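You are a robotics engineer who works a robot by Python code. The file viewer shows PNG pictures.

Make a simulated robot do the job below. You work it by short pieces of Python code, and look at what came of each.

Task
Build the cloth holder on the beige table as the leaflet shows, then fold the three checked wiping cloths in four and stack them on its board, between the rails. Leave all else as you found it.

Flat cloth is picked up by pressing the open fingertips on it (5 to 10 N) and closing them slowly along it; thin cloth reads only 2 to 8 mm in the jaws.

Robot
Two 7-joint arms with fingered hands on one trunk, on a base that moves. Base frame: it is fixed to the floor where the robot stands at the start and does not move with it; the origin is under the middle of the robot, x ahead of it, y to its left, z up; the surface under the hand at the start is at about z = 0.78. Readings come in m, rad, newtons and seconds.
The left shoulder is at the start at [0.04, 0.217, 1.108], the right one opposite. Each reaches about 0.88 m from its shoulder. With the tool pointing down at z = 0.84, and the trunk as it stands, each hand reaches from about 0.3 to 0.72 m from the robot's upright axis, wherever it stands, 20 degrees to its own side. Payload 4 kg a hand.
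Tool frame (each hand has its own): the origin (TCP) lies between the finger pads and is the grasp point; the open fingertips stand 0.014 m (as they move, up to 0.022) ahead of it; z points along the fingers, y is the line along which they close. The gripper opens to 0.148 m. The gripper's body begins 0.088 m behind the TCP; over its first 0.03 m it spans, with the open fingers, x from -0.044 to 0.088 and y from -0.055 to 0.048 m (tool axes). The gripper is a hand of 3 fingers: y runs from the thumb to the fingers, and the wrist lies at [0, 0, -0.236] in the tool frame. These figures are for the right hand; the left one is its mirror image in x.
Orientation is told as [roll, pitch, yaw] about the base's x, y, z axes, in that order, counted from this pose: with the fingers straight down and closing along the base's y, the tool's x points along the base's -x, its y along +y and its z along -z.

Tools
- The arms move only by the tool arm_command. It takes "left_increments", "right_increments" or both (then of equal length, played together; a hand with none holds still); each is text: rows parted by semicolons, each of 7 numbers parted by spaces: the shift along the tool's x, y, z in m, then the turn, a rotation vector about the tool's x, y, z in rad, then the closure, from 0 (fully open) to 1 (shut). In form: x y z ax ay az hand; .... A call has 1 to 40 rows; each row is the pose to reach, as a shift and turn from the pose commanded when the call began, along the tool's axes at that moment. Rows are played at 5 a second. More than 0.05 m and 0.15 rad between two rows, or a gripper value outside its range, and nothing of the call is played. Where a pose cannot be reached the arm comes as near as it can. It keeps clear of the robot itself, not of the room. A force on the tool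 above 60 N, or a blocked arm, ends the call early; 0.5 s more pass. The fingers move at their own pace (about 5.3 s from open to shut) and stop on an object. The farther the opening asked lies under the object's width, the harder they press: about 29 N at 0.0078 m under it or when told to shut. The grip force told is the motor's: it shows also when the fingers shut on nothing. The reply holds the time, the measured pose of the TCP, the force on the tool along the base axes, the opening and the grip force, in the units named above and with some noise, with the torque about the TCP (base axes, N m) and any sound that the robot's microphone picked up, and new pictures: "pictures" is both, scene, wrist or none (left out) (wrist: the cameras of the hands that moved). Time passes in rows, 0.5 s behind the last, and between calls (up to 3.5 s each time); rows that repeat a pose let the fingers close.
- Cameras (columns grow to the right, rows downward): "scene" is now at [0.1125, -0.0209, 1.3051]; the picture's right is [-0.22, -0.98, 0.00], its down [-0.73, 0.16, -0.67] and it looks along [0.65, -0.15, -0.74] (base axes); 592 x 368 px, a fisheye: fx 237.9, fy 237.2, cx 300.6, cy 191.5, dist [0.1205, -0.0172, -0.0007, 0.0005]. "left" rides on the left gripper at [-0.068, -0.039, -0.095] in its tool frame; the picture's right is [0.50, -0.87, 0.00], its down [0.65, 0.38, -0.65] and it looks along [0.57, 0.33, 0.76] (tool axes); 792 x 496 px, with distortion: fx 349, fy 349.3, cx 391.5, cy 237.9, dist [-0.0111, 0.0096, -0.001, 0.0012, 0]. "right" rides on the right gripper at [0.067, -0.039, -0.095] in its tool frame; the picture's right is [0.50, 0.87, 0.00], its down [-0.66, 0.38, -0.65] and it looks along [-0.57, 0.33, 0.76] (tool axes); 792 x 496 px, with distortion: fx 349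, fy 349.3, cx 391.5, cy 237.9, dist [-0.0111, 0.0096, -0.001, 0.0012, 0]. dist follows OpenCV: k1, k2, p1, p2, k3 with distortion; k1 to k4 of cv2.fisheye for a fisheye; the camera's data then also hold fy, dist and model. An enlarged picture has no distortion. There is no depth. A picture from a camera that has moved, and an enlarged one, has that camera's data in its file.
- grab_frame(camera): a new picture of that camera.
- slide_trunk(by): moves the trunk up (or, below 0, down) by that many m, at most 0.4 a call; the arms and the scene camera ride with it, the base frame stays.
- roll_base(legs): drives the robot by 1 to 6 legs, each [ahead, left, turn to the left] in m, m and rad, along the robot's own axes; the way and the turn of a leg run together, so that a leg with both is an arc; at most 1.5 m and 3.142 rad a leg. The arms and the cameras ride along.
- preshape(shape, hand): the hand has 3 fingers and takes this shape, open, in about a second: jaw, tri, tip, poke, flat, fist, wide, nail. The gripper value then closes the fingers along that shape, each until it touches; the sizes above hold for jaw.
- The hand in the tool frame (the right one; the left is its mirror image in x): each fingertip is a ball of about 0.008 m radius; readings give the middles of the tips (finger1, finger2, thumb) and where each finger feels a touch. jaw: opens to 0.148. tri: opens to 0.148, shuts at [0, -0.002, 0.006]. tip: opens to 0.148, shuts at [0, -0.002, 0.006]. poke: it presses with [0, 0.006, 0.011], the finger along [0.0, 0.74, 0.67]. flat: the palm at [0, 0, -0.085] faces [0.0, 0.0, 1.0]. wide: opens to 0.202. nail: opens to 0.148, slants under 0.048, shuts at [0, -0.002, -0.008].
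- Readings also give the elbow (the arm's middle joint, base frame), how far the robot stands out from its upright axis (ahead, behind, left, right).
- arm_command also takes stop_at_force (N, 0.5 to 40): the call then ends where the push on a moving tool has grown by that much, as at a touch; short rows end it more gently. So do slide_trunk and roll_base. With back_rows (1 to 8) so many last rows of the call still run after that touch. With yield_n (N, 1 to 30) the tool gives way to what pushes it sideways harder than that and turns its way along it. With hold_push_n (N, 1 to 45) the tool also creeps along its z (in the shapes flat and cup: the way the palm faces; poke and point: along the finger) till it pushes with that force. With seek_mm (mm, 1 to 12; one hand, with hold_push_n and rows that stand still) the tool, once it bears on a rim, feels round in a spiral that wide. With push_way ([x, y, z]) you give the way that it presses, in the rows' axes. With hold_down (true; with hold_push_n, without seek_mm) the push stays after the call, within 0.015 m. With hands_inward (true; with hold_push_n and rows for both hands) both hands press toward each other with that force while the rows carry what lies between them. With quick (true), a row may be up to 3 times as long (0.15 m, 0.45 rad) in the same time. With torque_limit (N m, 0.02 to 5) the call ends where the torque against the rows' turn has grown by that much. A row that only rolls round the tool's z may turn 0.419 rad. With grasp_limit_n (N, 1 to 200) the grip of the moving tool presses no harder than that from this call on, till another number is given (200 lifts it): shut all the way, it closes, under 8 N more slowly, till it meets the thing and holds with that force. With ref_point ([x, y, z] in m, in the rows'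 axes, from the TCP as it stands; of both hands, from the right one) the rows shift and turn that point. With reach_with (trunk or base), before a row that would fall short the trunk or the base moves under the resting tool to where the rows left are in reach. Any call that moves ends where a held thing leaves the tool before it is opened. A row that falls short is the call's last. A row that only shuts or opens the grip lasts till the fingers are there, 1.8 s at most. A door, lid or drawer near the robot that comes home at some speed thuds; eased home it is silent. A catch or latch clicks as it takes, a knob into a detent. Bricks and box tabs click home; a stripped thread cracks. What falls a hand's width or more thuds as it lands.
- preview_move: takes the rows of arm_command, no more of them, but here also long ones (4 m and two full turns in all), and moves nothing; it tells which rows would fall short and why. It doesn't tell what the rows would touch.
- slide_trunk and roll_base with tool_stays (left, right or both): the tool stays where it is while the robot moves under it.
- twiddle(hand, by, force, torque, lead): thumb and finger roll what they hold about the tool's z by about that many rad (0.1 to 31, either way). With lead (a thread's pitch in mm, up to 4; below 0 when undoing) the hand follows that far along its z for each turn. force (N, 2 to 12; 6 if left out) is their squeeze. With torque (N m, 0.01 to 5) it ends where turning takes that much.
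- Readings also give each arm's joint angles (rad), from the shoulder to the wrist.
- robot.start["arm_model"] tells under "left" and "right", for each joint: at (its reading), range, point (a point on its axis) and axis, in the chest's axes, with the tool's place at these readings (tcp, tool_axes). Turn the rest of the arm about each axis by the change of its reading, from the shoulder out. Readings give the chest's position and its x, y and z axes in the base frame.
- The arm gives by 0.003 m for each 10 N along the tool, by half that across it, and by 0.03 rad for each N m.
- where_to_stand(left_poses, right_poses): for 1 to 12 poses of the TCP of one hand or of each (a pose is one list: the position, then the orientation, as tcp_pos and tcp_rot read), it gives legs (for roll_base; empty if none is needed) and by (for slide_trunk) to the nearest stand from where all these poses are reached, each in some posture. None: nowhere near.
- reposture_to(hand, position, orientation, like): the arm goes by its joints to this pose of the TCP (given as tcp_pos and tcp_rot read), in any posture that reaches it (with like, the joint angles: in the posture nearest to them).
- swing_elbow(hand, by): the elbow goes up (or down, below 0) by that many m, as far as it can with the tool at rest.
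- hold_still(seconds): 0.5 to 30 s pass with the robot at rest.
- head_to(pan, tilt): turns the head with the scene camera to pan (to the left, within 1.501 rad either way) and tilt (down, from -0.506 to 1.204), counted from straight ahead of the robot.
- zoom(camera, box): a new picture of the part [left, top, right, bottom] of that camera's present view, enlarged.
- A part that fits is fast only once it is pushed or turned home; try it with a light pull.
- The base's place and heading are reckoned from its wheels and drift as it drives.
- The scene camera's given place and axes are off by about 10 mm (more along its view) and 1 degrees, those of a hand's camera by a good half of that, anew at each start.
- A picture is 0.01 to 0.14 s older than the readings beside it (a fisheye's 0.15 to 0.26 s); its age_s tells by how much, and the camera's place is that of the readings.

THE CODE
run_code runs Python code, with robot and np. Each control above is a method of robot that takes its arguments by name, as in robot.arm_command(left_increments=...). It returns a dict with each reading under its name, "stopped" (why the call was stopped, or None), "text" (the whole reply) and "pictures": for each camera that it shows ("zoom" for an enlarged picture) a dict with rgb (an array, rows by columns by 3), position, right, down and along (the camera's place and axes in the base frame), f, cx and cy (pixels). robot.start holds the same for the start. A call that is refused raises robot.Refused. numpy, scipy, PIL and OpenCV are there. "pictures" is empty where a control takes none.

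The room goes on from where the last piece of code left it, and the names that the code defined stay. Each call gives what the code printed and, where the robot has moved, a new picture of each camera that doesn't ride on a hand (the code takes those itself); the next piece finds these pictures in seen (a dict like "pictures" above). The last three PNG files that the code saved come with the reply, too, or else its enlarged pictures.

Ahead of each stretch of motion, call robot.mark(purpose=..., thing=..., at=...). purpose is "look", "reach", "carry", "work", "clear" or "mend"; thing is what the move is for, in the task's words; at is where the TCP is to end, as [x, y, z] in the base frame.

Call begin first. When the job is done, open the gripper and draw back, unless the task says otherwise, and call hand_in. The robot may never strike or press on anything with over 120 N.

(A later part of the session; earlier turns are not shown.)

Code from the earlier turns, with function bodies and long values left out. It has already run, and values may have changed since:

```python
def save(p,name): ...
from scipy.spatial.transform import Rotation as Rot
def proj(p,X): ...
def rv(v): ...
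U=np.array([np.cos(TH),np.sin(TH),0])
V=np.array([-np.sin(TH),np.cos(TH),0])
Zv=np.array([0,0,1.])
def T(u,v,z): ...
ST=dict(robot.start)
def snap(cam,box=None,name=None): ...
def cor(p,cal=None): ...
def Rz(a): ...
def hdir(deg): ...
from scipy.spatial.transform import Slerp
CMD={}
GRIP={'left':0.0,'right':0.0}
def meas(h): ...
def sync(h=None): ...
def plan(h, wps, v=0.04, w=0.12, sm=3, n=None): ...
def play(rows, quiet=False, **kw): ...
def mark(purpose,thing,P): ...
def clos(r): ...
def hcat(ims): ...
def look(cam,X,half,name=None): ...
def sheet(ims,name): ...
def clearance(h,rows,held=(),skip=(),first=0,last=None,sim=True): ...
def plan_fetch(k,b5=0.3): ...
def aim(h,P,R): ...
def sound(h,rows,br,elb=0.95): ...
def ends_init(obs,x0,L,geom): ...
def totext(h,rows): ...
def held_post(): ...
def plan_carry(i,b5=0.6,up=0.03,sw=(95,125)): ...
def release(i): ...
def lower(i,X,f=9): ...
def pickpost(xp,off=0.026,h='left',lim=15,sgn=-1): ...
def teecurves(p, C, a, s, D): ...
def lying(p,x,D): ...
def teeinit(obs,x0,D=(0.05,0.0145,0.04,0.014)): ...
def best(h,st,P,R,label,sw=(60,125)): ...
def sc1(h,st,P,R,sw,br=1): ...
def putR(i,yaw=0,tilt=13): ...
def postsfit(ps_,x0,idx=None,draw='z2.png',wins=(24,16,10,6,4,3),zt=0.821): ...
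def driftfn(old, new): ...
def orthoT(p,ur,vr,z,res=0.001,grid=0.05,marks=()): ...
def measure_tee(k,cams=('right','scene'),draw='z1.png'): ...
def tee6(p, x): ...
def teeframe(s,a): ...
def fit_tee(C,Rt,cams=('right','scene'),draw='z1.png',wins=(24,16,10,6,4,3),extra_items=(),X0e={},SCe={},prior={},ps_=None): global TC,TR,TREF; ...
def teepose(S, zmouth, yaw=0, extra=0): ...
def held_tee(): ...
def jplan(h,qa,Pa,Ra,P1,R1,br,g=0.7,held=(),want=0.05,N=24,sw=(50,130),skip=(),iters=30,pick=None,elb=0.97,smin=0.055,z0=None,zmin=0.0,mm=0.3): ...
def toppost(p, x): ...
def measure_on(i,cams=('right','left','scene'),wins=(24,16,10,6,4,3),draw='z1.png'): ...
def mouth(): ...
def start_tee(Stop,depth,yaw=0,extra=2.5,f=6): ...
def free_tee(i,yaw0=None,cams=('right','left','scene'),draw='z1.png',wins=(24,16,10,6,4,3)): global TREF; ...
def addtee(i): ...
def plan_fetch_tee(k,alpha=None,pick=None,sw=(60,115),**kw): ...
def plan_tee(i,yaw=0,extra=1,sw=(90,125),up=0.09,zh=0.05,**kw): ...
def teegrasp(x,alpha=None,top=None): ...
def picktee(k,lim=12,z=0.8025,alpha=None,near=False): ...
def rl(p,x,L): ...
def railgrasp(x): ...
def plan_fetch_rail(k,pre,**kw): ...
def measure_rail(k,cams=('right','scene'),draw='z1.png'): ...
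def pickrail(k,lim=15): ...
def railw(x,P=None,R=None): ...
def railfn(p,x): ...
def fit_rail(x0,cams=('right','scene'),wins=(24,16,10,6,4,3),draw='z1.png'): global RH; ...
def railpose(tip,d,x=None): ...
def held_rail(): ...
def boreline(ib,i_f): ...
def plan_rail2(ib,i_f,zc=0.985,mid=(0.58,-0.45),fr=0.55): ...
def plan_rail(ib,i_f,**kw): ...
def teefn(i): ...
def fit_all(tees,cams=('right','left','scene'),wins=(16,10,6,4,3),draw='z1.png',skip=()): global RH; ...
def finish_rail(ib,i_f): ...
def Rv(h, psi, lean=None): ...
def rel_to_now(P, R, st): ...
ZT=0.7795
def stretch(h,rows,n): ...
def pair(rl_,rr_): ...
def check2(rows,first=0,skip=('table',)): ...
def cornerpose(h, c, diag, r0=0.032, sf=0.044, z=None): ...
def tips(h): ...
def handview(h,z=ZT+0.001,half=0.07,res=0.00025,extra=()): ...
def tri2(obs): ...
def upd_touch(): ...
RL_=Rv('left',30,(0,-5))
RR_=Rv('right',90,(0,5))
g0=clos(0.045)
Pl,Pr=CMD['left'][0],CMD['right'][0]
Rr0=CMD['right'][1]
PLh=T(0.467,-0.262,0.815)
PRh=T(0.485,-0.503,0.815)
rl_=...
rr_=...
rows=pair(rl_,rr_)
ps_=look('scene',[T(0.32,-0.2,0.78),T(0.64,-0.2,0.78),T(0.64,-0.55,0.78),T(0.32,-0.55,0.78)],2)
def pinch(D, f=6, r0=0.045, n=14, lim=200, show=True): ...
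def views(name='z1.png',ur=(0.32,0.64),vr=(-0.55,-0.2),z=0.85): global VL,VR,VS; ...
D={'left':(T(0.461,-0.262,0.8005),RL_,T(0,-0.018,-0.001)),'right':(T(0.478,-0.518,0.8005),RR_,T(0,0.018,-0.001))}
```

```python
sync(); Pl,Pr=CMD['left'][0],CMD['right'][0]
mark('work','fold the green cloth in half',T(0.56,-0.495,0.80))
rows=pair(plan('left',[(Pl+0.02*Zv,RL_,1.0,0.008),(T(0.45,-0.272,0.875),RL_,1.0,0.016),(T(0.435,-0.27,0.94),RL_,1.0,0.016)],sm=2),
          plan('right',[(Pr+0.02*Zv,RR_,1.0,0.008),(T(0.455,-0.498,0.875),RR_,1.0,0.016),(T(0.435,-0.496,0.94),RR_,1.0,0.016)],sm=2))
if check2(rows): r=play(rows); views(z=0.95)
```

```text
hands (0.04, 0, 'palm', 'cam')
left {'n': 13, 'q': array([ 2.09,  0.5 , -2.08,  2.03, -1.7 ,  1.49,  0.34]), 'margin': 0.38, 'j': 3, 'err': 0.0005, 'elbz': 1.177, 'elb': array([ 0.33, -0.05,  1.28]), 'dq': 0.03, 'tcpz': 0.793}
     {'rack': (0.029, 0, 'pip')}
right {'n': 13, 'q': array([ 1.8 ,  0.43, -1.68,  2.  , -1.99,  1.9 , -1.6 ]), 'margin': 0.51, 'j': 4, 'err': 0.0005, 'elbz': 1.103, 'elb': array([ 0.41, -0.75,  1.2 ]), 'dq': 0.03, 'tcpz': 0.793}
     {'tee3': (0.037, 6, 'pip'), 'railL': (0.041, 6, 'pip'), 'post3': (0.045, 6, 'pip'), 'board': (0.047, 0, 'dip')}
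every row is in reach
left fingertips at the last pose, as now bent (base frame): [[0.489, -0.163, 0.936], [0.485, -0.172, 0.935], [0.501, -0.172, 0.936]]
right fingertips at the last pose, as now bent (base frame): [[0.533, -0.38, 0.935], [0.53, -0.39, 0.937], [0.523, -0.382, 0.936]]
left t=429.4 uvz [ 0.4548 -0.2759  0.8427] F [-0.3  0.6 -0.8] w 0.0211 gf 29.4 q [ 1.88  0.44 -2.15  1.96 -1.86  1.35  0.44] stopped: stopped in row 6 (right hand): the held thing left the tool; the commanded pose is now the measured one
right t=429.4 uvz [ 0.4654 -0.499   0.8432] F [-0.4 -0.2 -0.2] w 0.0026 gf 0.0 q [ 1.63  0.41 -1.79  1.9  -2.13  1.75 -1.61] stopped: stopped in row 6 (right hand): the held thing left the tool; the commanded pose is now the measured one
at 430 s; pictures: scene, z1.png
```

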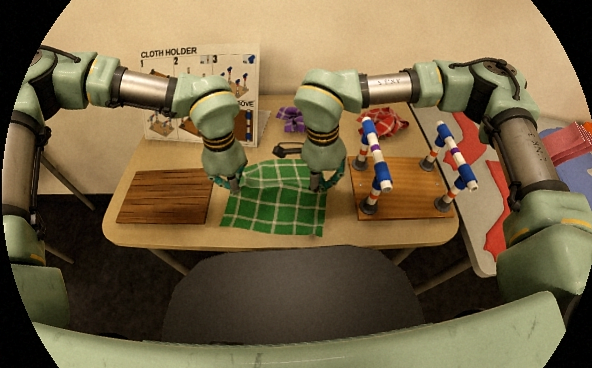

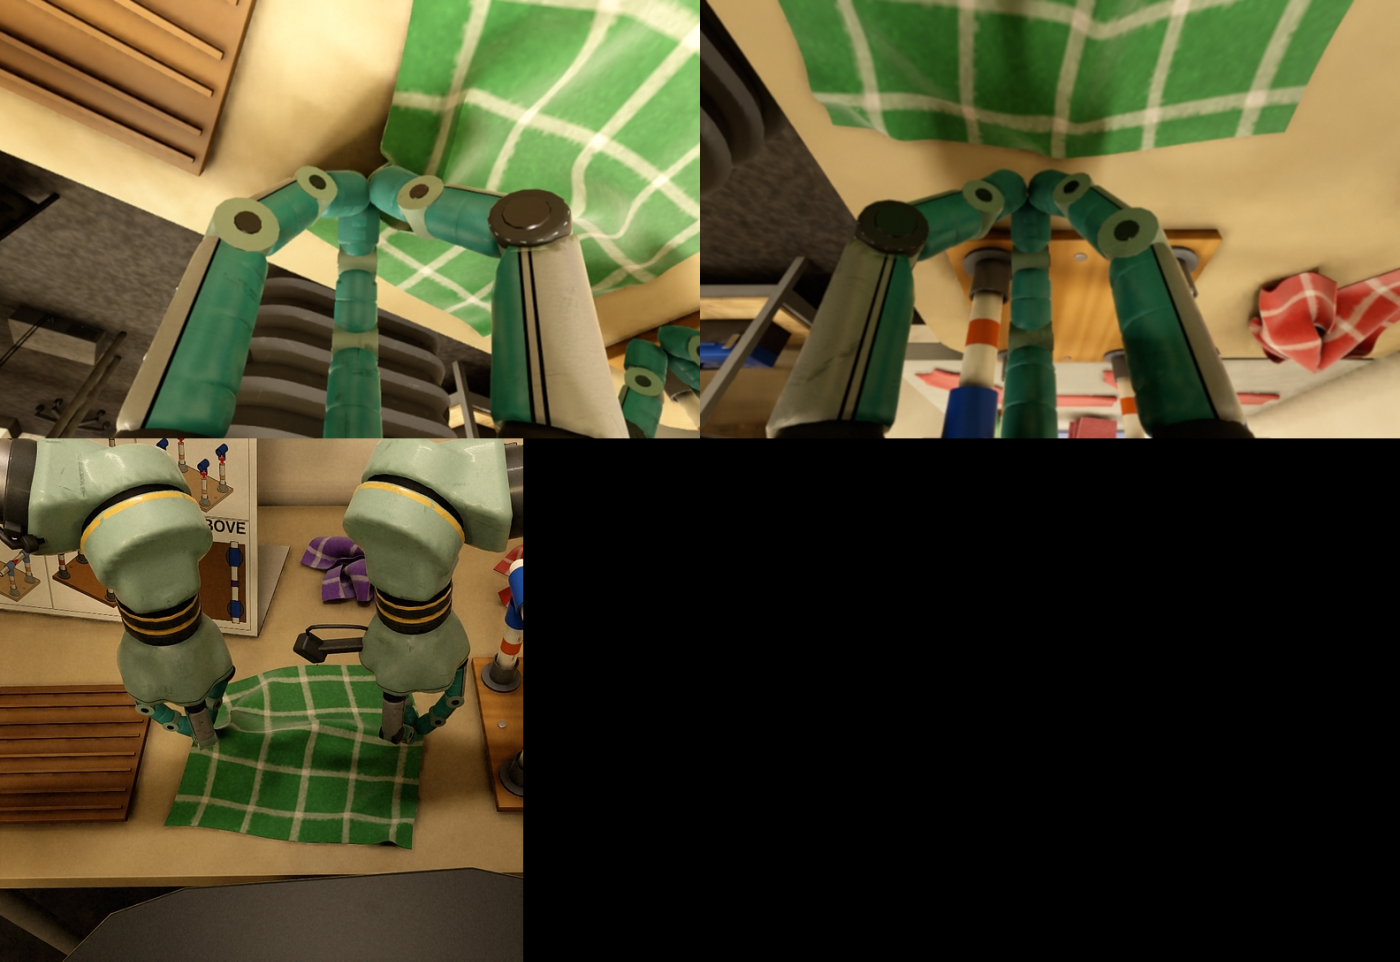

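```python
Pl=meas('left')[0]
a_=snap('left',[320,150,500,280]); d_=look('scene',[Pl+0.035*x for x in (U,-U,V,-V,Zv,-Zv)],0)
print(proj(cor(snap('right')),Pl[None]))
b_=snap('right',[200,0,600,250]); c_=snap('left',[600,250,792,450])
sheet([a_['rgb'],d_['rgb'],b_['rgb'],c_['rgb']],'z1.png'); print(r['text'][:1200])
```

```text
[[ -237914.6697 -2185242.7135]]
clock: 429.4
left_tcp_pos: [0.5049, -0.1674, 0.8427]
left_tcp_rot: [0.044, -0.073, 1.264]
left_wrist_force: [-0.4, 0.5, -0.8]
left_wrist_torque: [-0.08, -0.05, 0.0]
left_gripper_width: 0.0211
left_gripper_force: 29.4
left_shape: jaw
left_fingertips: [[-0.0045, -0.0037, 0.0024], [0.0047, -0.002, 0.0016], [-0.0003, -0.0176, 0.0012]]
left_joint angles: [1.885, 0.44, -2.15, 1.955, -1.859, 1.354, 0.435]
left_elbow: [0.369, 0.017, 1.212]
right_tcp_pos: [0.5651, -0.3825, 0.8432]
right_tcp_rot: [0.044, -0.08, -1.874]
right_wrist_force: [-0.3, -0.3, -0.2]
right_wrist_torque: [0.06, -0.07, 0.0]
right_gripper_width: 0.0026
right_gripper_force: 0.0
right_shape: jaw
right_fingertips: [[0.0068, 0.0027, 0.0081], [-0.0067, 0.0024, 0.0065], [0.0005, -0.0135, 0.0061]]
right_joint angles: [1.632, 0.414, -1.792, 1.902, -2.128, 1.754, -1.607]
right_elbow: [0.581, -0.636, 1.137]
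left joints allow a turn about the tool's z of: [3.316, -3.142]
right joints allow a turn about the tool's z of: [5.061, -1.396]
trunk travel left (down, up): [-0.293, 0.213]
robot x, y, heading: [0.1166, -0.4265, 0.29]
stands out: [0.55, 0.28, 0.42, 0.4]
chest position: [0.1203, -0.4217, 1.1217]
chest axes: [[0.9583, 0.2859, -0
at 430 s; pictures: z1.png
```

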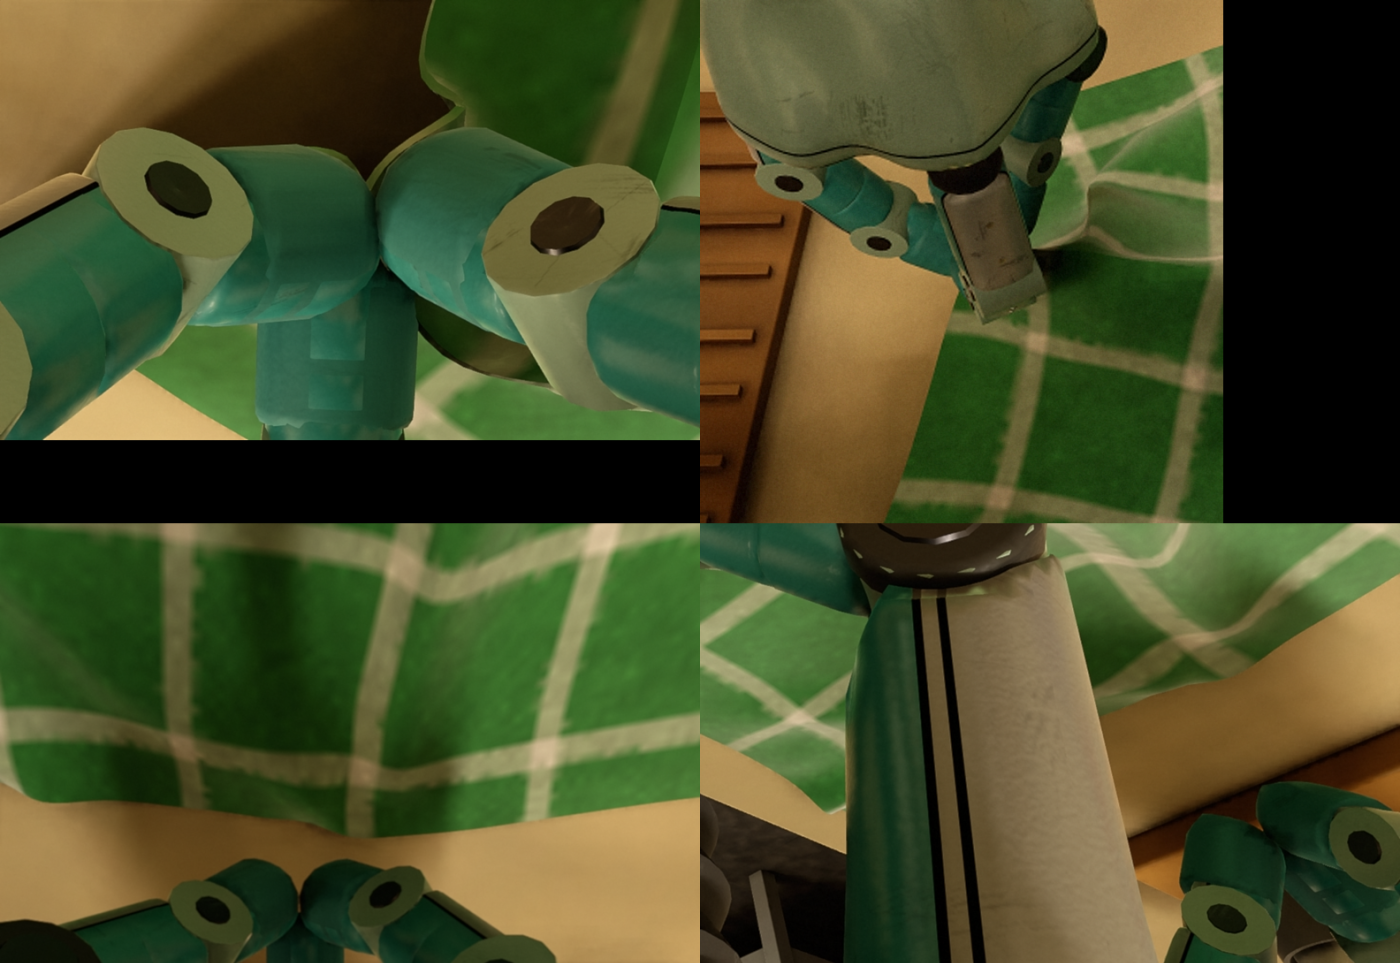

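```python
ps_=look('scene',[T(0.32,-0.2,0.78),T(0.64,-0.2,0.78),T(0.64,-0.55,0.78),T(0.32,-0.55,0.78)],2)
pr=snap('right')
save(hcat([orthoT(pr,(0.34,0.62),(-0.58,-0.42),0.783,res=0.0004,grid=0.02),orthoT(ps_,(0.34,0.62),(-0.58,-0.24),0.783,res=0.0004,grid=0.02)]),'z1.png')
```

```text
at 430 s; pictures: z1.png
```

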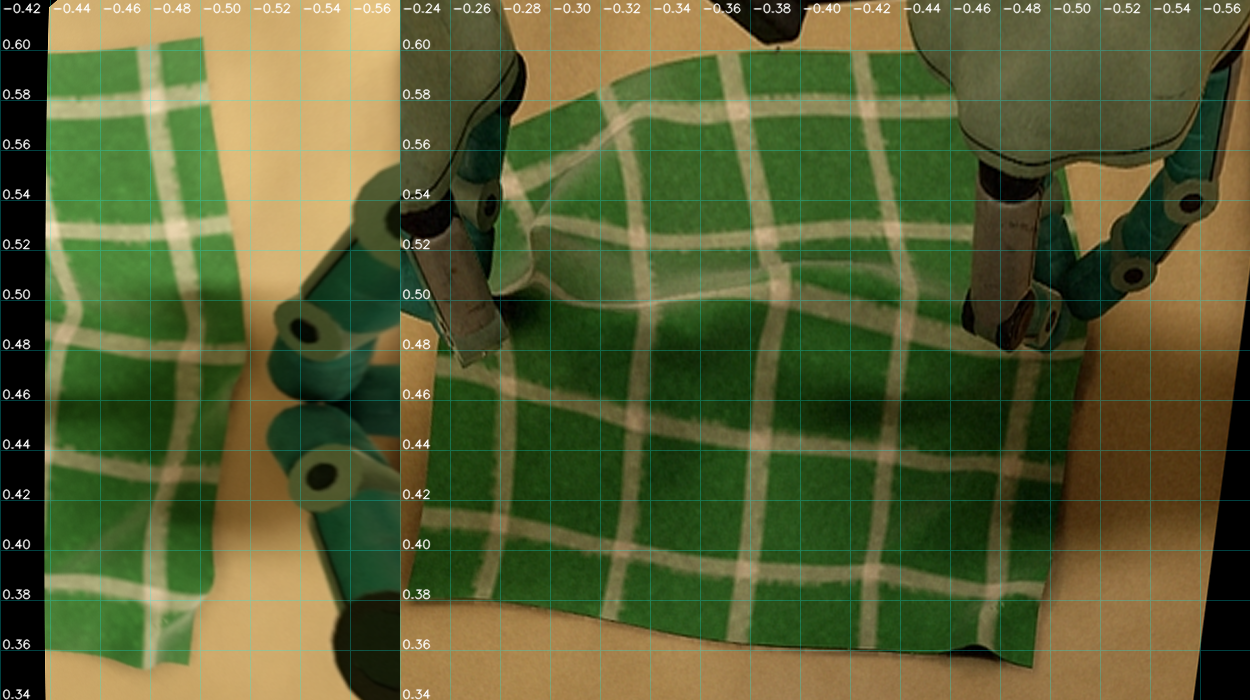

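```python
def ridgepose(h,M,e,dpsi,r,tilt=5,zt=None):
    # M: (u,v) midway between the two fingertips that press; e: direction (deg) from the TCP to them; camera toward e+dpsi
    R0=Rv(h,e+dpsi); Rt=rv(np.radians(tilt)*np.cross(Zv,hdir(e))); m=Rt@(0.5*r*hdir(e)-0.006*Zv)
    return T(M[0],M[1],ZT+0.0125 if zt is None else zt)-m,Rt@R0
def ridge_hover(h,M,e,dpsi,r0,up=0.012,tilt=5,zt=None):
    P,R=ridgepose(h,M,e,dpsi,r0,tilt,zt); return P+up*Zv,R
def ridge_pinch(D,r0=0.052,f=6,lim=10,tilt=5,zt=None,r1=0.008):
    # D: {hand:(M,e,dpsi,yaw)}
    rows={}
    for h,(M,e,dp,yw) in D.items():
        P,R=ridgepose(h,M,e,dp,r0,tilt,zt); rows[h]=plan(h,[(P+0.005*Zv,R,clos(r0),0.012),(P,R,clos(r0),0.008)],sm=1)
    if len(rows)==2: rows=pair(rows['left'],rows['right'])
    r=play(rows,quiet=True); print({h:np.round(ST[h+'_wrist_force'],1) for h in D})
    rs=np.linspace(r0,r1,int(round((r0-r1)/0.0026))+1)
    for h,(M,e,dp,yw) in D.items():
        f_=lambda r_:ridgepose(h,M,e+yw*np.clip((0.045-r_)/0.023,0,1),dp,max(r_,0.012),tilt,zt)+(min(clos(r_),1.0),)
        rows[h]=[f_(r0)]*3+[f_(x) for x in rs]+[f_(r1)]*2
    r=play(rows,hold_push_n=f,grasp_limit_n=lim); gripinfo(r,D); return r
def gripinfo(r,hands):
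    for h in hands:
        t=np.array(r[h+'_fingertips']); print(h,t.tolist(),'gaps f1-f2 %.4f f1-th %.4f f2-th %.4f'%tuple(np.linalg.norm(t[i]-t[j]) for i,j in ((0,1),(0,2),(1,2))),r.get(h+'_touch'))
sync('right'); GRIP['right']=clos(0.0093)
M=(0.477,-0.487); P1,R1=ridge_hover('right',M,90,0,0.052,up=0.015)
mark('mend','green wiping cloth, middle of the right edge',P1-0.015*Zv)
rows=plan('right',[(P1+0.012*Zv,R1,clos(0.045),None,13),(P1,R1,clos(0.052),None,3)],sm=1); print(clearance('right',rows,skip=('table',)))
r=play({'right':rows})
r=ridge_pinch({'right':(M,90,0,30)}); views(z=0.9)
```

```text
{'board': (0.021, 16, 'tip'), 'post3': (0.036, 15, 'pip'), 'railL': (0.039, 12, 'pip'), 'tee3': (0.04, 7, 'pip'), 'other': (0.041, 0, 'cam')}
right t=433.7 uvz [ 0.4768 -0.5126  0.8157] F [-0.1 -0.2  0.2] w 0.0878 gf 0.2 q [ 1.59  0.44 -1.83  1.87 -2.15  1.7  -1.64] stopped: None
{'right': array([-0.2, -0.2,  0.2])}
right t=439.9 uvz [ 0.4808 -0.4929  0.7935] F [-0.1 -1.9  6.6] w 0.0205 gf 10.1 q [ 1.6   0.38 -1.92  1.85 -2.16  1.56 -2.04] stopped: None
right [[0.008, 0.0063, 0.0018], [-0.009, 0.0051, 0.0012], [-0.0001, -0.0131, 0.0032]] gaps f1-f2 0.0171 f1-th 0.0211 f2-th 0.0204 None
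at 441 s; pictures: scene, z1.png
```

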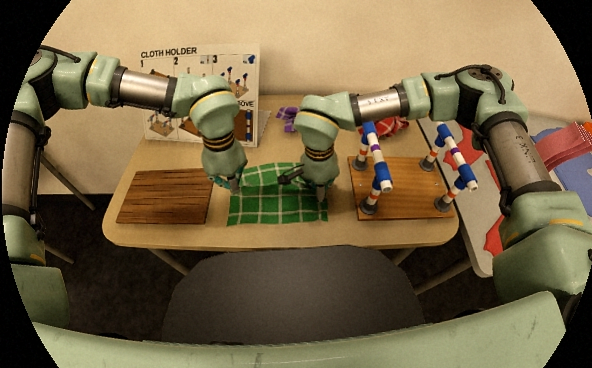

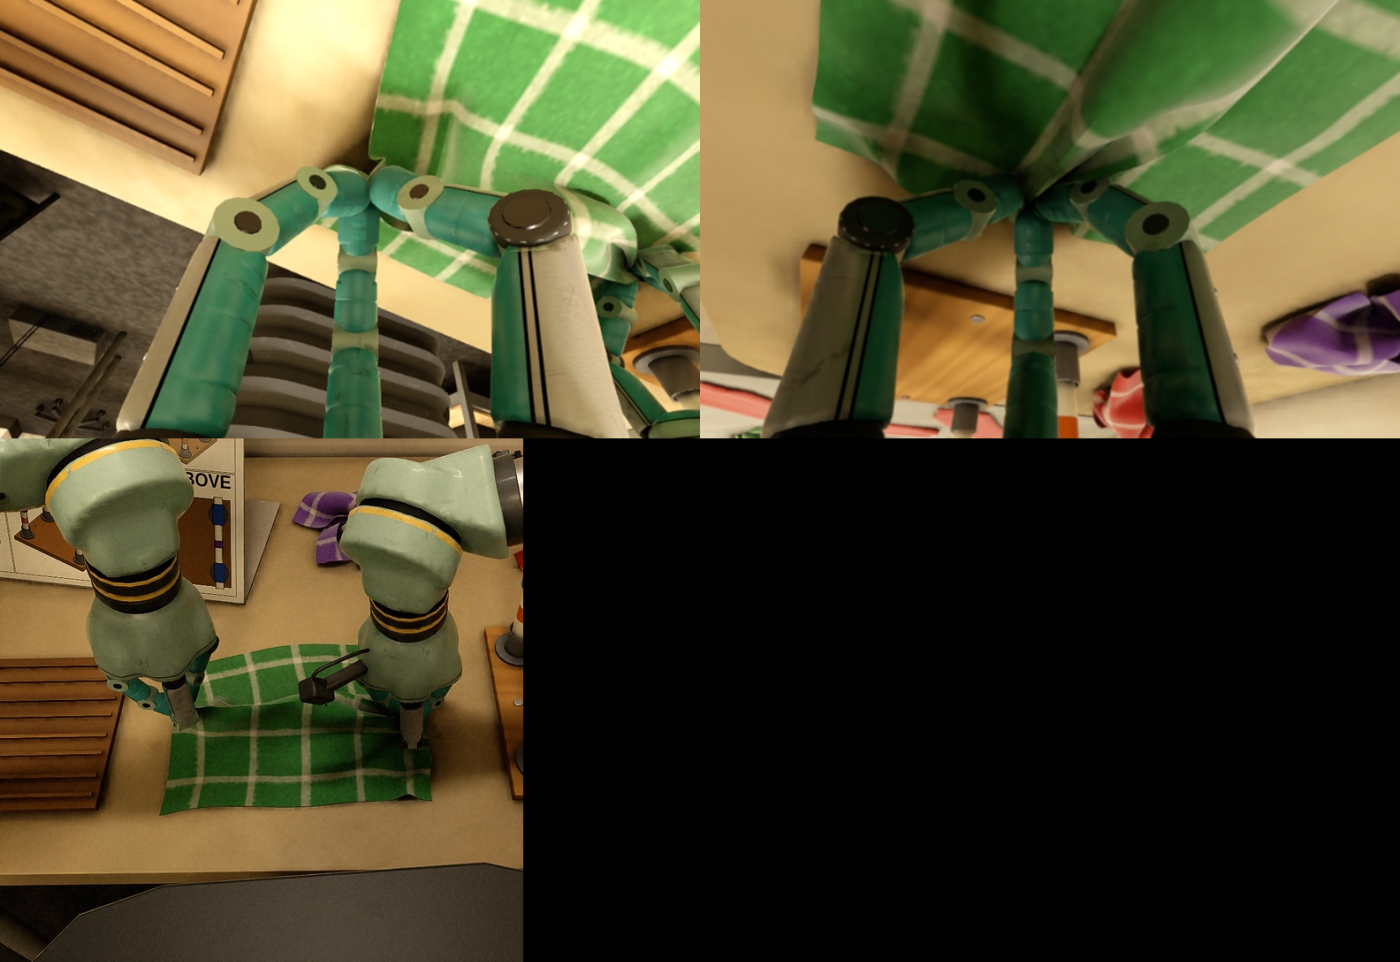

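```python
sync(); Pl,Pr=CMD['left'][0],CMD['right'][0]; RL_=CMD['left'][1]; RR_=CMD['right'][1]
mark('work','fold the green cloth in half',T(0.56,-0.495,0.80))
rows=pair(plan('left',[(Pl+0.003*Zv,RL_,1.0,None,3),(T(0.452,-0.273,0.875),RL_,1.0,None,4),(T(0.435,-0.271,0.935),RL_,1.0,0.016)],sm=2),
          plan('right',[(Pr+0.025*Zv,RR_,1.0,None,3),(T(0.46,-0.494,0.872),RR_,1.0,None,4),(T(0.435,-0.494,0.935),RR_,1.0,0.016)],sm=2))
if check2(rows): r=play(rows); gripinfo(r,('left','right')); views(z=0.95)
```

```text
hands (0.054, 4, 'palm', 'cam')
left {'n': 14, 'q': array([ 2.08,  0.49, -2.08,  2.03, -1.72,  1.49,  0.34]), 'margin': 0.42, 'j': 3, 'err': 0.0005, 'elbz': 1.212, 'elb': array([ 0.33, -0.05,  1.27]), 'dq': 0.03, 'tcpz': 0.843}
     {'rack': (0.053, 0, 'dip')}
right {'n': 14, 'q': array([ 1.87,  0.42, -1.77,  2.05, -1.95,  1.76, -2.03]), 'margin': 0.46, 'j': 4, 'err': 0.0005, 'elbz': 1.124, 'elb': array([ 0.41, -0.75,  1.22]), 'dq': 0.03, 'tcpz': 0.795}
     {'railL': (0.052, 7, 'pip'), 'tee3': (0.055, 8, 'pip'), 'board': (0.059, 0, 'dip')}
every row is in reach
left fingertips at the last pose, as now bent (base frame): [[0.49, -0.164, 0.933], [0.486, -0.173, 0.932], [0.502, -0.173, 0.933]]
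right fingertips at the last pose, as now bent (base frame): [[0.538, -0.375, 0.93], [0.541, -0.391, 0.932], [0.521, -0.387, 0.929]]
left t=444.7 uvz [ 0.4355 -0.2711  0.9343] F [-0.9  0.9 -0.7] w 0.0211 gf 28.8 q [ 2.07  0.5  -2.07  2.03 -1.72  1.49  0.34] stopped: None
right t=444.7 uvz [ 0.4348 -0.4934  0.9322] F [-0.1  0.  -0.1] w 0.0149 gf 10.4 q [ 1.87  0.41 -1.78  2.05 -1.94  1.75 -2.03] stopped: None
left [[-0.0045, -0.0037, 0.0024], [0.0052, -0.0028, 0.0023], [-0.0003, -0.0176, 0.0012]] gaps f1-f2 0.0097 f1-th 0.0146 f2-th 0.0158 None
right [[0.007, 0.005, 0.0038], [-0.0078, 0.004, 0.0028], [0.0001, -0.0124, 0.0038]] gaps f1-f2 0.0149 f1-th 0.0187 f2-th 0.0182 None
at 445 s; pictures: scene, z1.png
```

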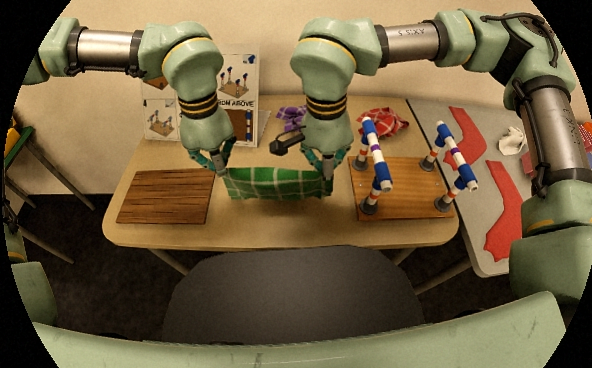

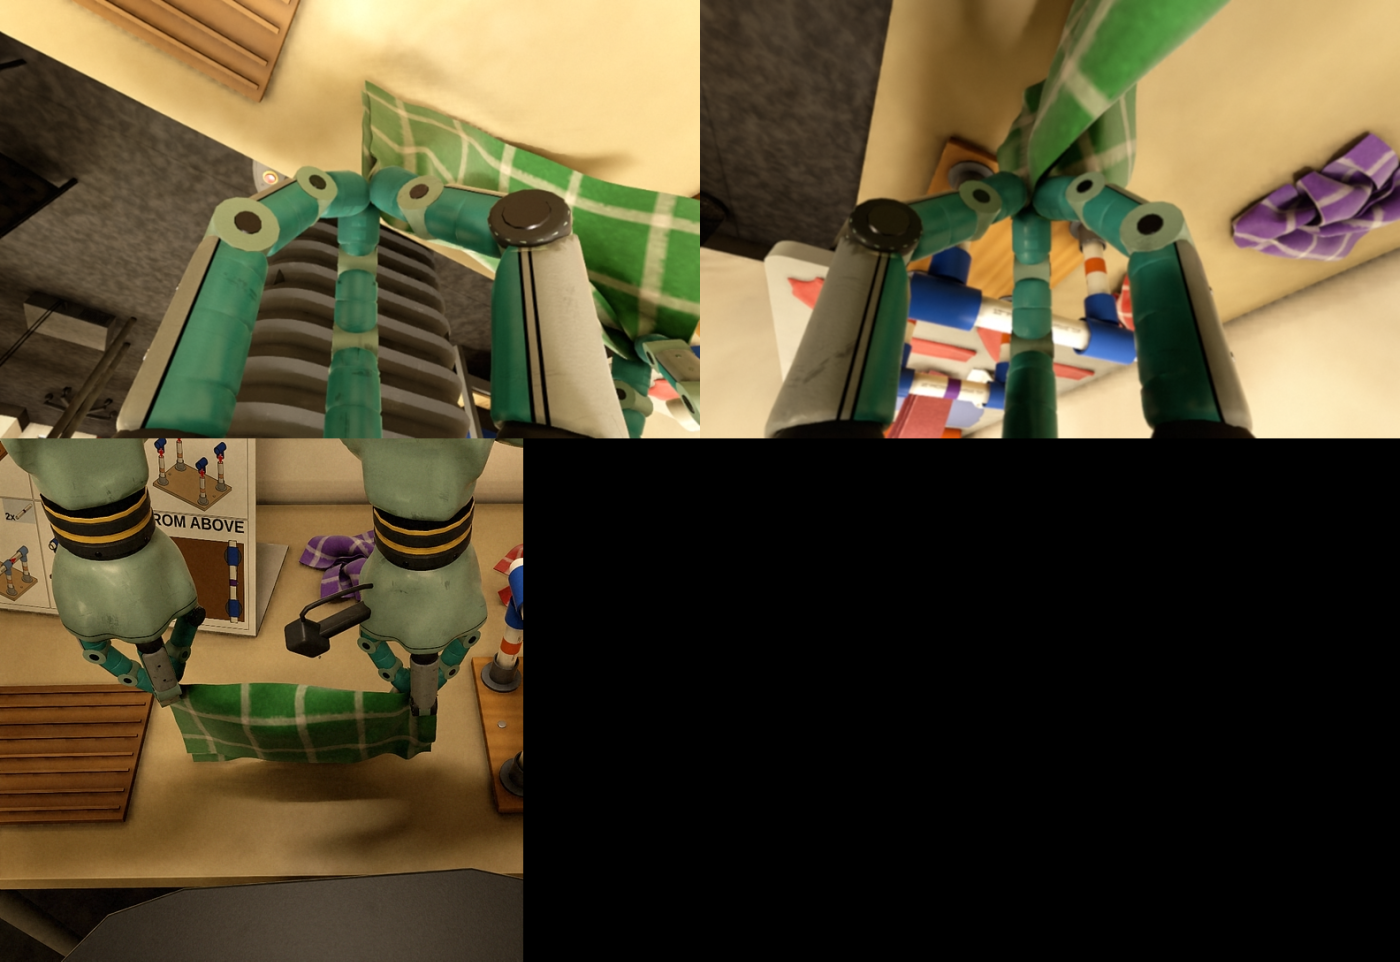

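```python
d_=look('scene',[T(0.41,-0.24,0.79),T(0.46,-0.24,0.94),T(0.46,-0.53,0.94),T(0.41,-0.53,0.79)],0,'z1.png')
a_=snap('left',[380,60,640,260],'z2.png')
```

```text
at 450 s; pictures: z1.png, z2.png
```

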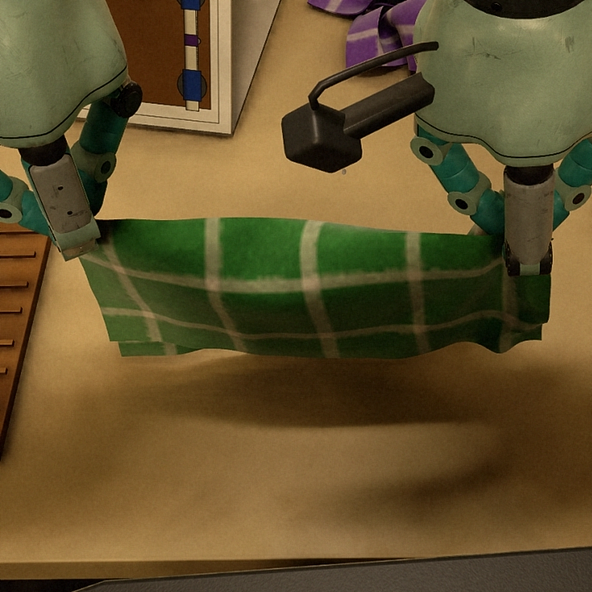

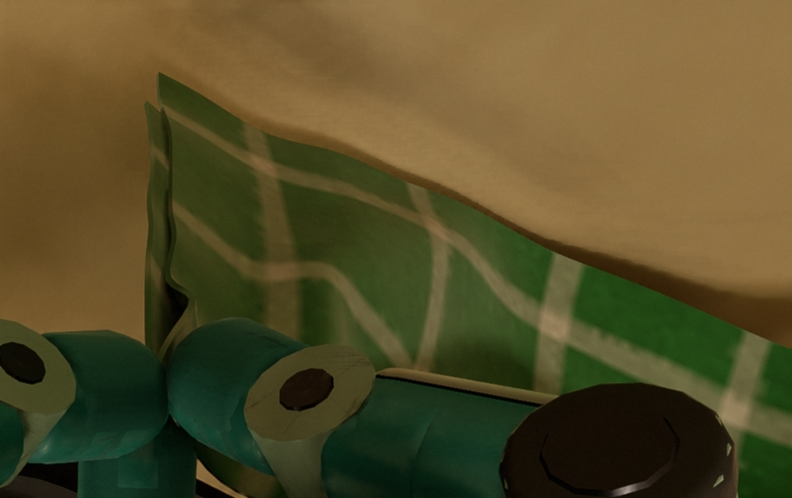

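```python
print('near',tri2([(a_,(147,102)),(d_,(108,341))])); print('far',tri2([(a_,(159,73)),(d_,(121,355))]))
b_=snap('right',[300,60,540,220],'z1.png'); c_=look('scene',[T(0.41,-0.45,0.79),T(0.46,-0.45,0.9),T(0.46,-0.53,0.9),T(0.41,-0.53,0.79)],0,'z2.png')
```

```text
near (array([ 0.4472, -0.2652,  0.8168]), array([0.0006, 0.0006]))
far (array([ 0.4499, -0.2671,  0.7971]), array([0.0001, 0.0001]))
at 454 s; pictures: z1.png, z2.png
```

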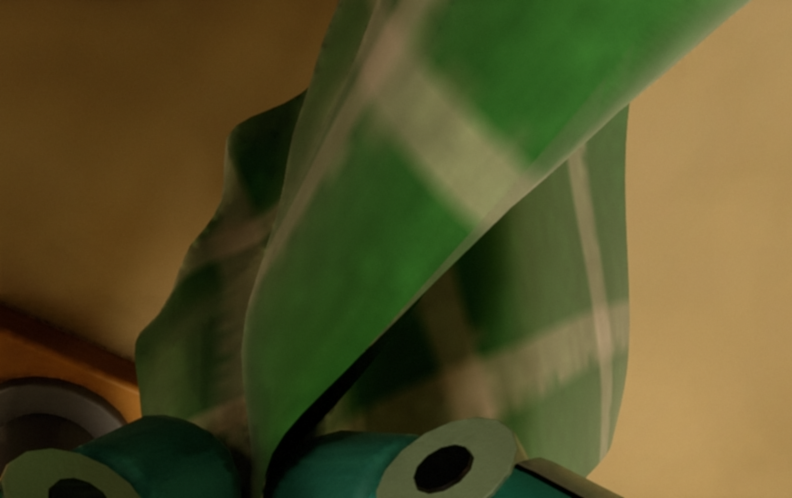

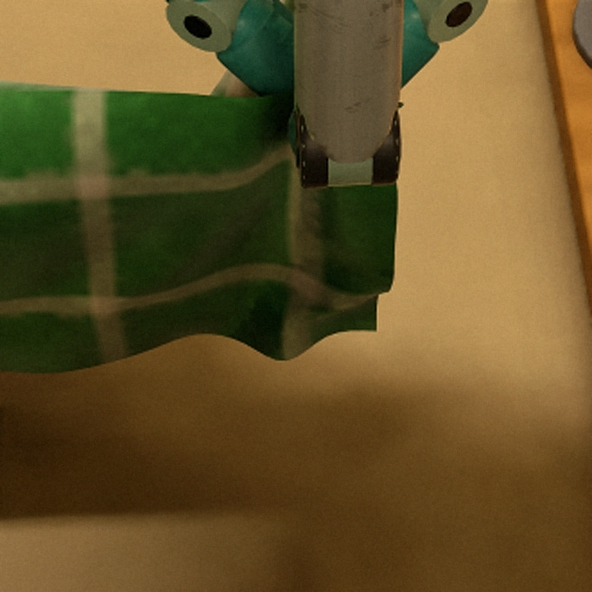

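```python
sync(); RL2=Rz(np.radians(28))@RL_
def laywps(v,R0,R1):
    sl=Slerp([0,1],Rot.from_matrix(np.array([R0,R1])))
    return [(T(0.445,v,0.912),sl(0.15).as_matrix(),1.0,0.012),(T(0.475,v,0.88),sl(0.4).as_matrix(),1.0,0.014),(T(0.535,v,0.83),sl(0.85).as_matrix(),1.0,0.014),(T(0.572,v,0.803),R1,1.0,0.012)]
rows=pair(plan('left',laywps(-0.270,RL_,RL2),sm=2),plan('right',laywps(-0.494,RR_,RR_),sm=2))
if check2(rows): r=play(rows); gripinfo(r,('left','right')); views(z=0.85,ur=(0.38,0.64))
```

```text
hands (0.06, 0, 'palm', 'cam')
left {'n': 17, 'q': array([ 1.71,  0.3 , -2.12,  1.34, -1.73,  1.41,  0.44]), 'margin': 0.44, 'j': 3, 'err': 0.0006, 'elbz': 1.156, 'elb': array([ 0.39, -0.11,  1.16]), 'dq': 0.06, 'tcpz': 0.803}
     {'leaflet': (0.016, 16, 'pip'), 'rack': (0.03, 15, 'dip')}
right {'n': 17, 'q': array([ 1.61,  0.31, -1.92,  1.47, -2.02,  1.54, -2.36]), 'margin': 0.47, 'j': 4, 'err': 0.0004, 'elbz': 1.128, 'elb': array([ 0.43, -0.71,  1.13]), 'dq': 0.05, 'tcpz': 0.803}
     {'post2': (0.048, 12, 'pip'), 'tee2': (0.05, 9, 'pip'), 'railL': (0.052, 6, 'pip'), 'tee3': (0.059, 3, 'pip')}
every row is in reach
left fingertips at the last pose, as now bent (base frame): [[0.621, -0.13, 0.802], [0.621, -0.14, 0.801], [0.635, -0.132, 0.802]]
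right fingertips at the last pose, as now bent (base frame): [[0.672, -0.345, 0.801], [0.674, -0.36, 0.802], [0.657, -0.356, 0.8]]
left t=461.6 uvz [ 0.572  -0.2703  0.8035] F [-0.7  0.5  0.2] w 0.0175 gf 29.4 q [ 1.71  0.3  -2.12  1.35 -1.74  1.42  0.44] stopped: None
right t=461.6 uvz [ 0.5722 -0.4934  0.804 ] F [-0.5  0.   0.5] w 0.0149 gf 10.9 q [ 1.61  0.31 -1.91  1.48 -2.03  1.54 -2.36] stopped: None
left [[-0.0053, -0.004, 0.0025], [0.0043, -0.0021, 0.0026], [-0.0009, -0.0185, 0.0018]] gaps f1-f2 0.0098 f1-th 0.0152 f2-th 0.0172 None
right [[0.007, 0.005, 0.0038], [-0.0078, 0.004, 0.0028], [0.0001, -0.0124, 0.0038]] gaps f1-f2 0.0149 f1-th 0.0187 f2-th 0.0182 None
at 462 s; pictures: scene, z1.png
```

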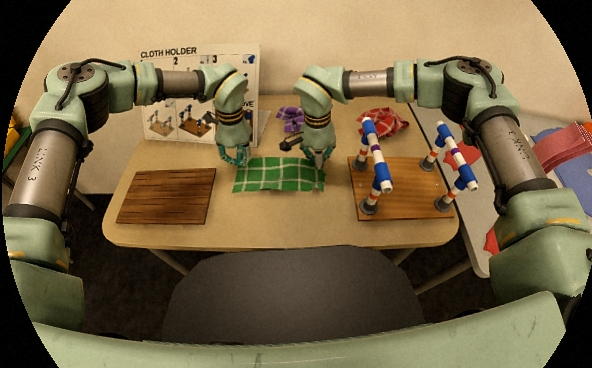

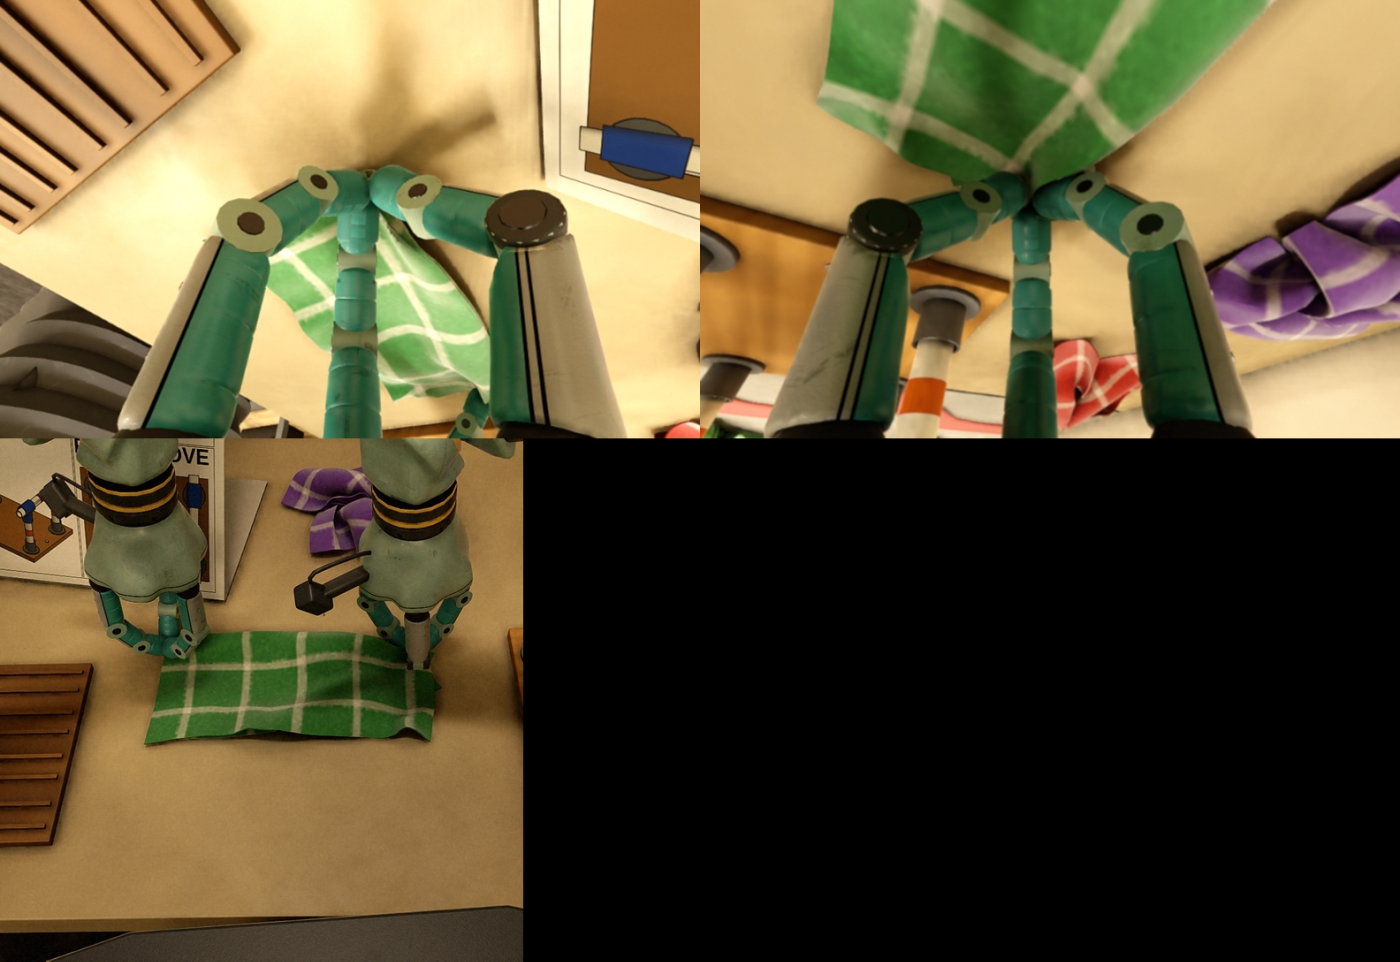

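```python
c_=look('scene',[T(0.43,-0.38,0.78),T(0.6,-0.38,0.8),T(0.6,-0.54,0.8),T(0.43,-0.54,0.78)],0,'z1.png')
d_=look('scene',[T(0.43,-0.24,0.78),T(0.6,-0.24,0.8),T(0.6,-0.4,0.8),T(0.43,-0.4,0.78)],0,'z2.png')
a_=snap('left',[400,330,600,470],'z3.png')
```

```text
at 462 s; pictures: z1.png, z2.png, z3.png
```

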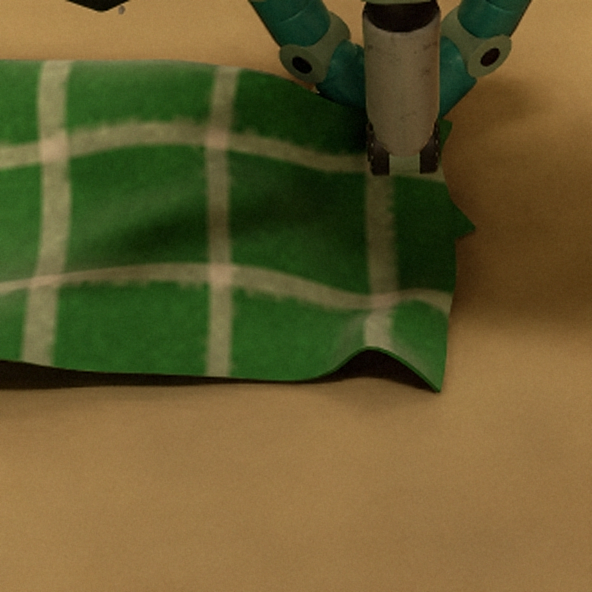

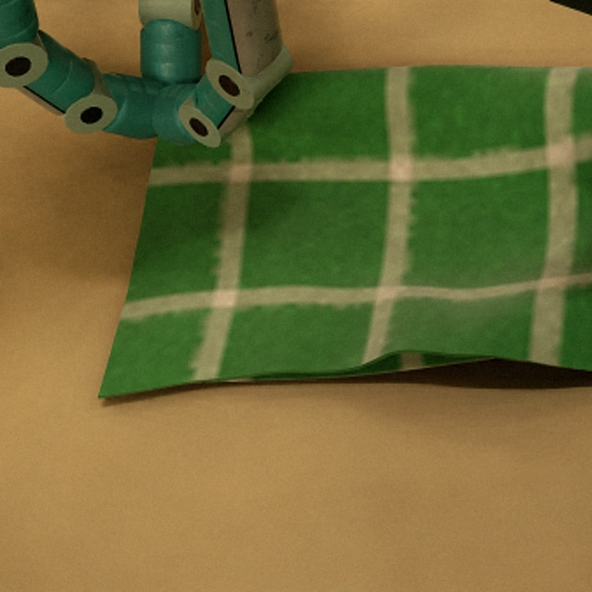

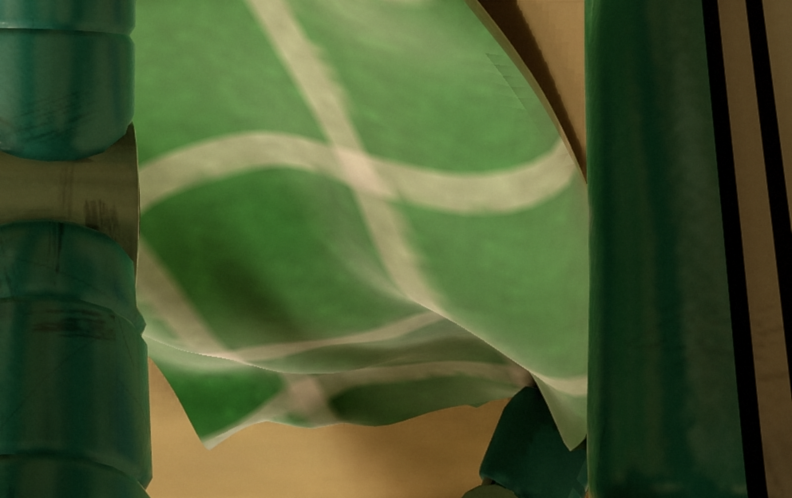

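```python
sync(); mark('mend','green wiping cloth, corner folded under',T(0.385,-0.495,0.935))
def bw(v,R): return [(T(0.54,v,0.86),R,1.0,0.02),(T(0.46,v,0.935),R,1.0,0.025),(T(0.385,v,0.94),R,1.0,0.02)]
rows=pair(plan('left',bw(-0.268,RL2),sm=2),plan('right',bw(-0.495,RR_),sm=2))
if check2(rows): r=play(rows); gripinfo(r,('left','right')); views(z=0.95,ur=(0.33,0.5))
```

```text
hands (0.064, 0, 'palm', 'cam')
left {'n': 14, 'q': array([ 2.07,  0.56, -2.01,  2.19, -1.72,  1.54,  0.92]), 'margin': 0.32, 'j': 4, 'err': 0.0008, 'elbz': 1.158, 'elb': array([ 0.32, -0.03,  1.27]), 'dq': 0.08, 'tcpz': 0.806}
     {'leaflet': (0.018, 0, 'pip'), 'rack': (0.031, 0, 'dip')}
right {'n': 14, 'q': array([ 1.88,  0.42, -1.72,  2.22, -1.94,  1.77, -1.86]), 'margin': 0.29, 'j': 4, 'err': 0.0008, 'elbz': 1.13, 'elb': array([ 0.41, -0.75,  1.22]), 'dq': 0.07, 'tcpz': 0.807}
     {'tee2': (0.044, 4, 'pip'), 'post2': (0.047, 3, 'pip'), 'railL': (0.051, 4, 'pip')}
every row is in reach
left fingertips at the last pose, as now bent (base frame): [[0.438, -0.171, 0.937], [0.438, -0.18, 0.937], [0.453, -0.173, 0.937]]
right fingertips at the last pose, as now bent (base frame): [[0.49, -0.389, 0.937], [0.492, -0.404, 0.938], [0.475, -0.4, 0.936]]
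left t=465.1 uvz [ 0.3852 -0.269   0.94  ] F [-0.  -0.1 -0.2] w 0.0175 gf 29.4 q [ 2.08  0.56 -2.02  2.19 -1.72  1.52  0.93] stopped: None
right t=465.1 uvz [ 0.3857 -0.4955  0.94  ] F [-0.1 -0.2  0.2] w 0.0149 gf 10.2 q [ 1.87  0.42 -1.71  2.22 -1.95  1.78 -1.87] stopped: None
left [[-0.0053, -0.004, 0.0025], [0.0043, -0.0021, 0.0026], [-0.0009, -0.0185, 0.0018]] gaps f1-f2 0.0098 f1-th 0.0152 f2-th 0.0172 None
right [[0.007, 0.005, 0.0038], [-0.0078, 0.004, 0.0028], [0.0001, -0.0124, 0.0038]] gaps f1-f2 0.0149 f1-th 0.0187 f2-th 0.0182 None
at 466 s; pictures: scene, z1.png
```

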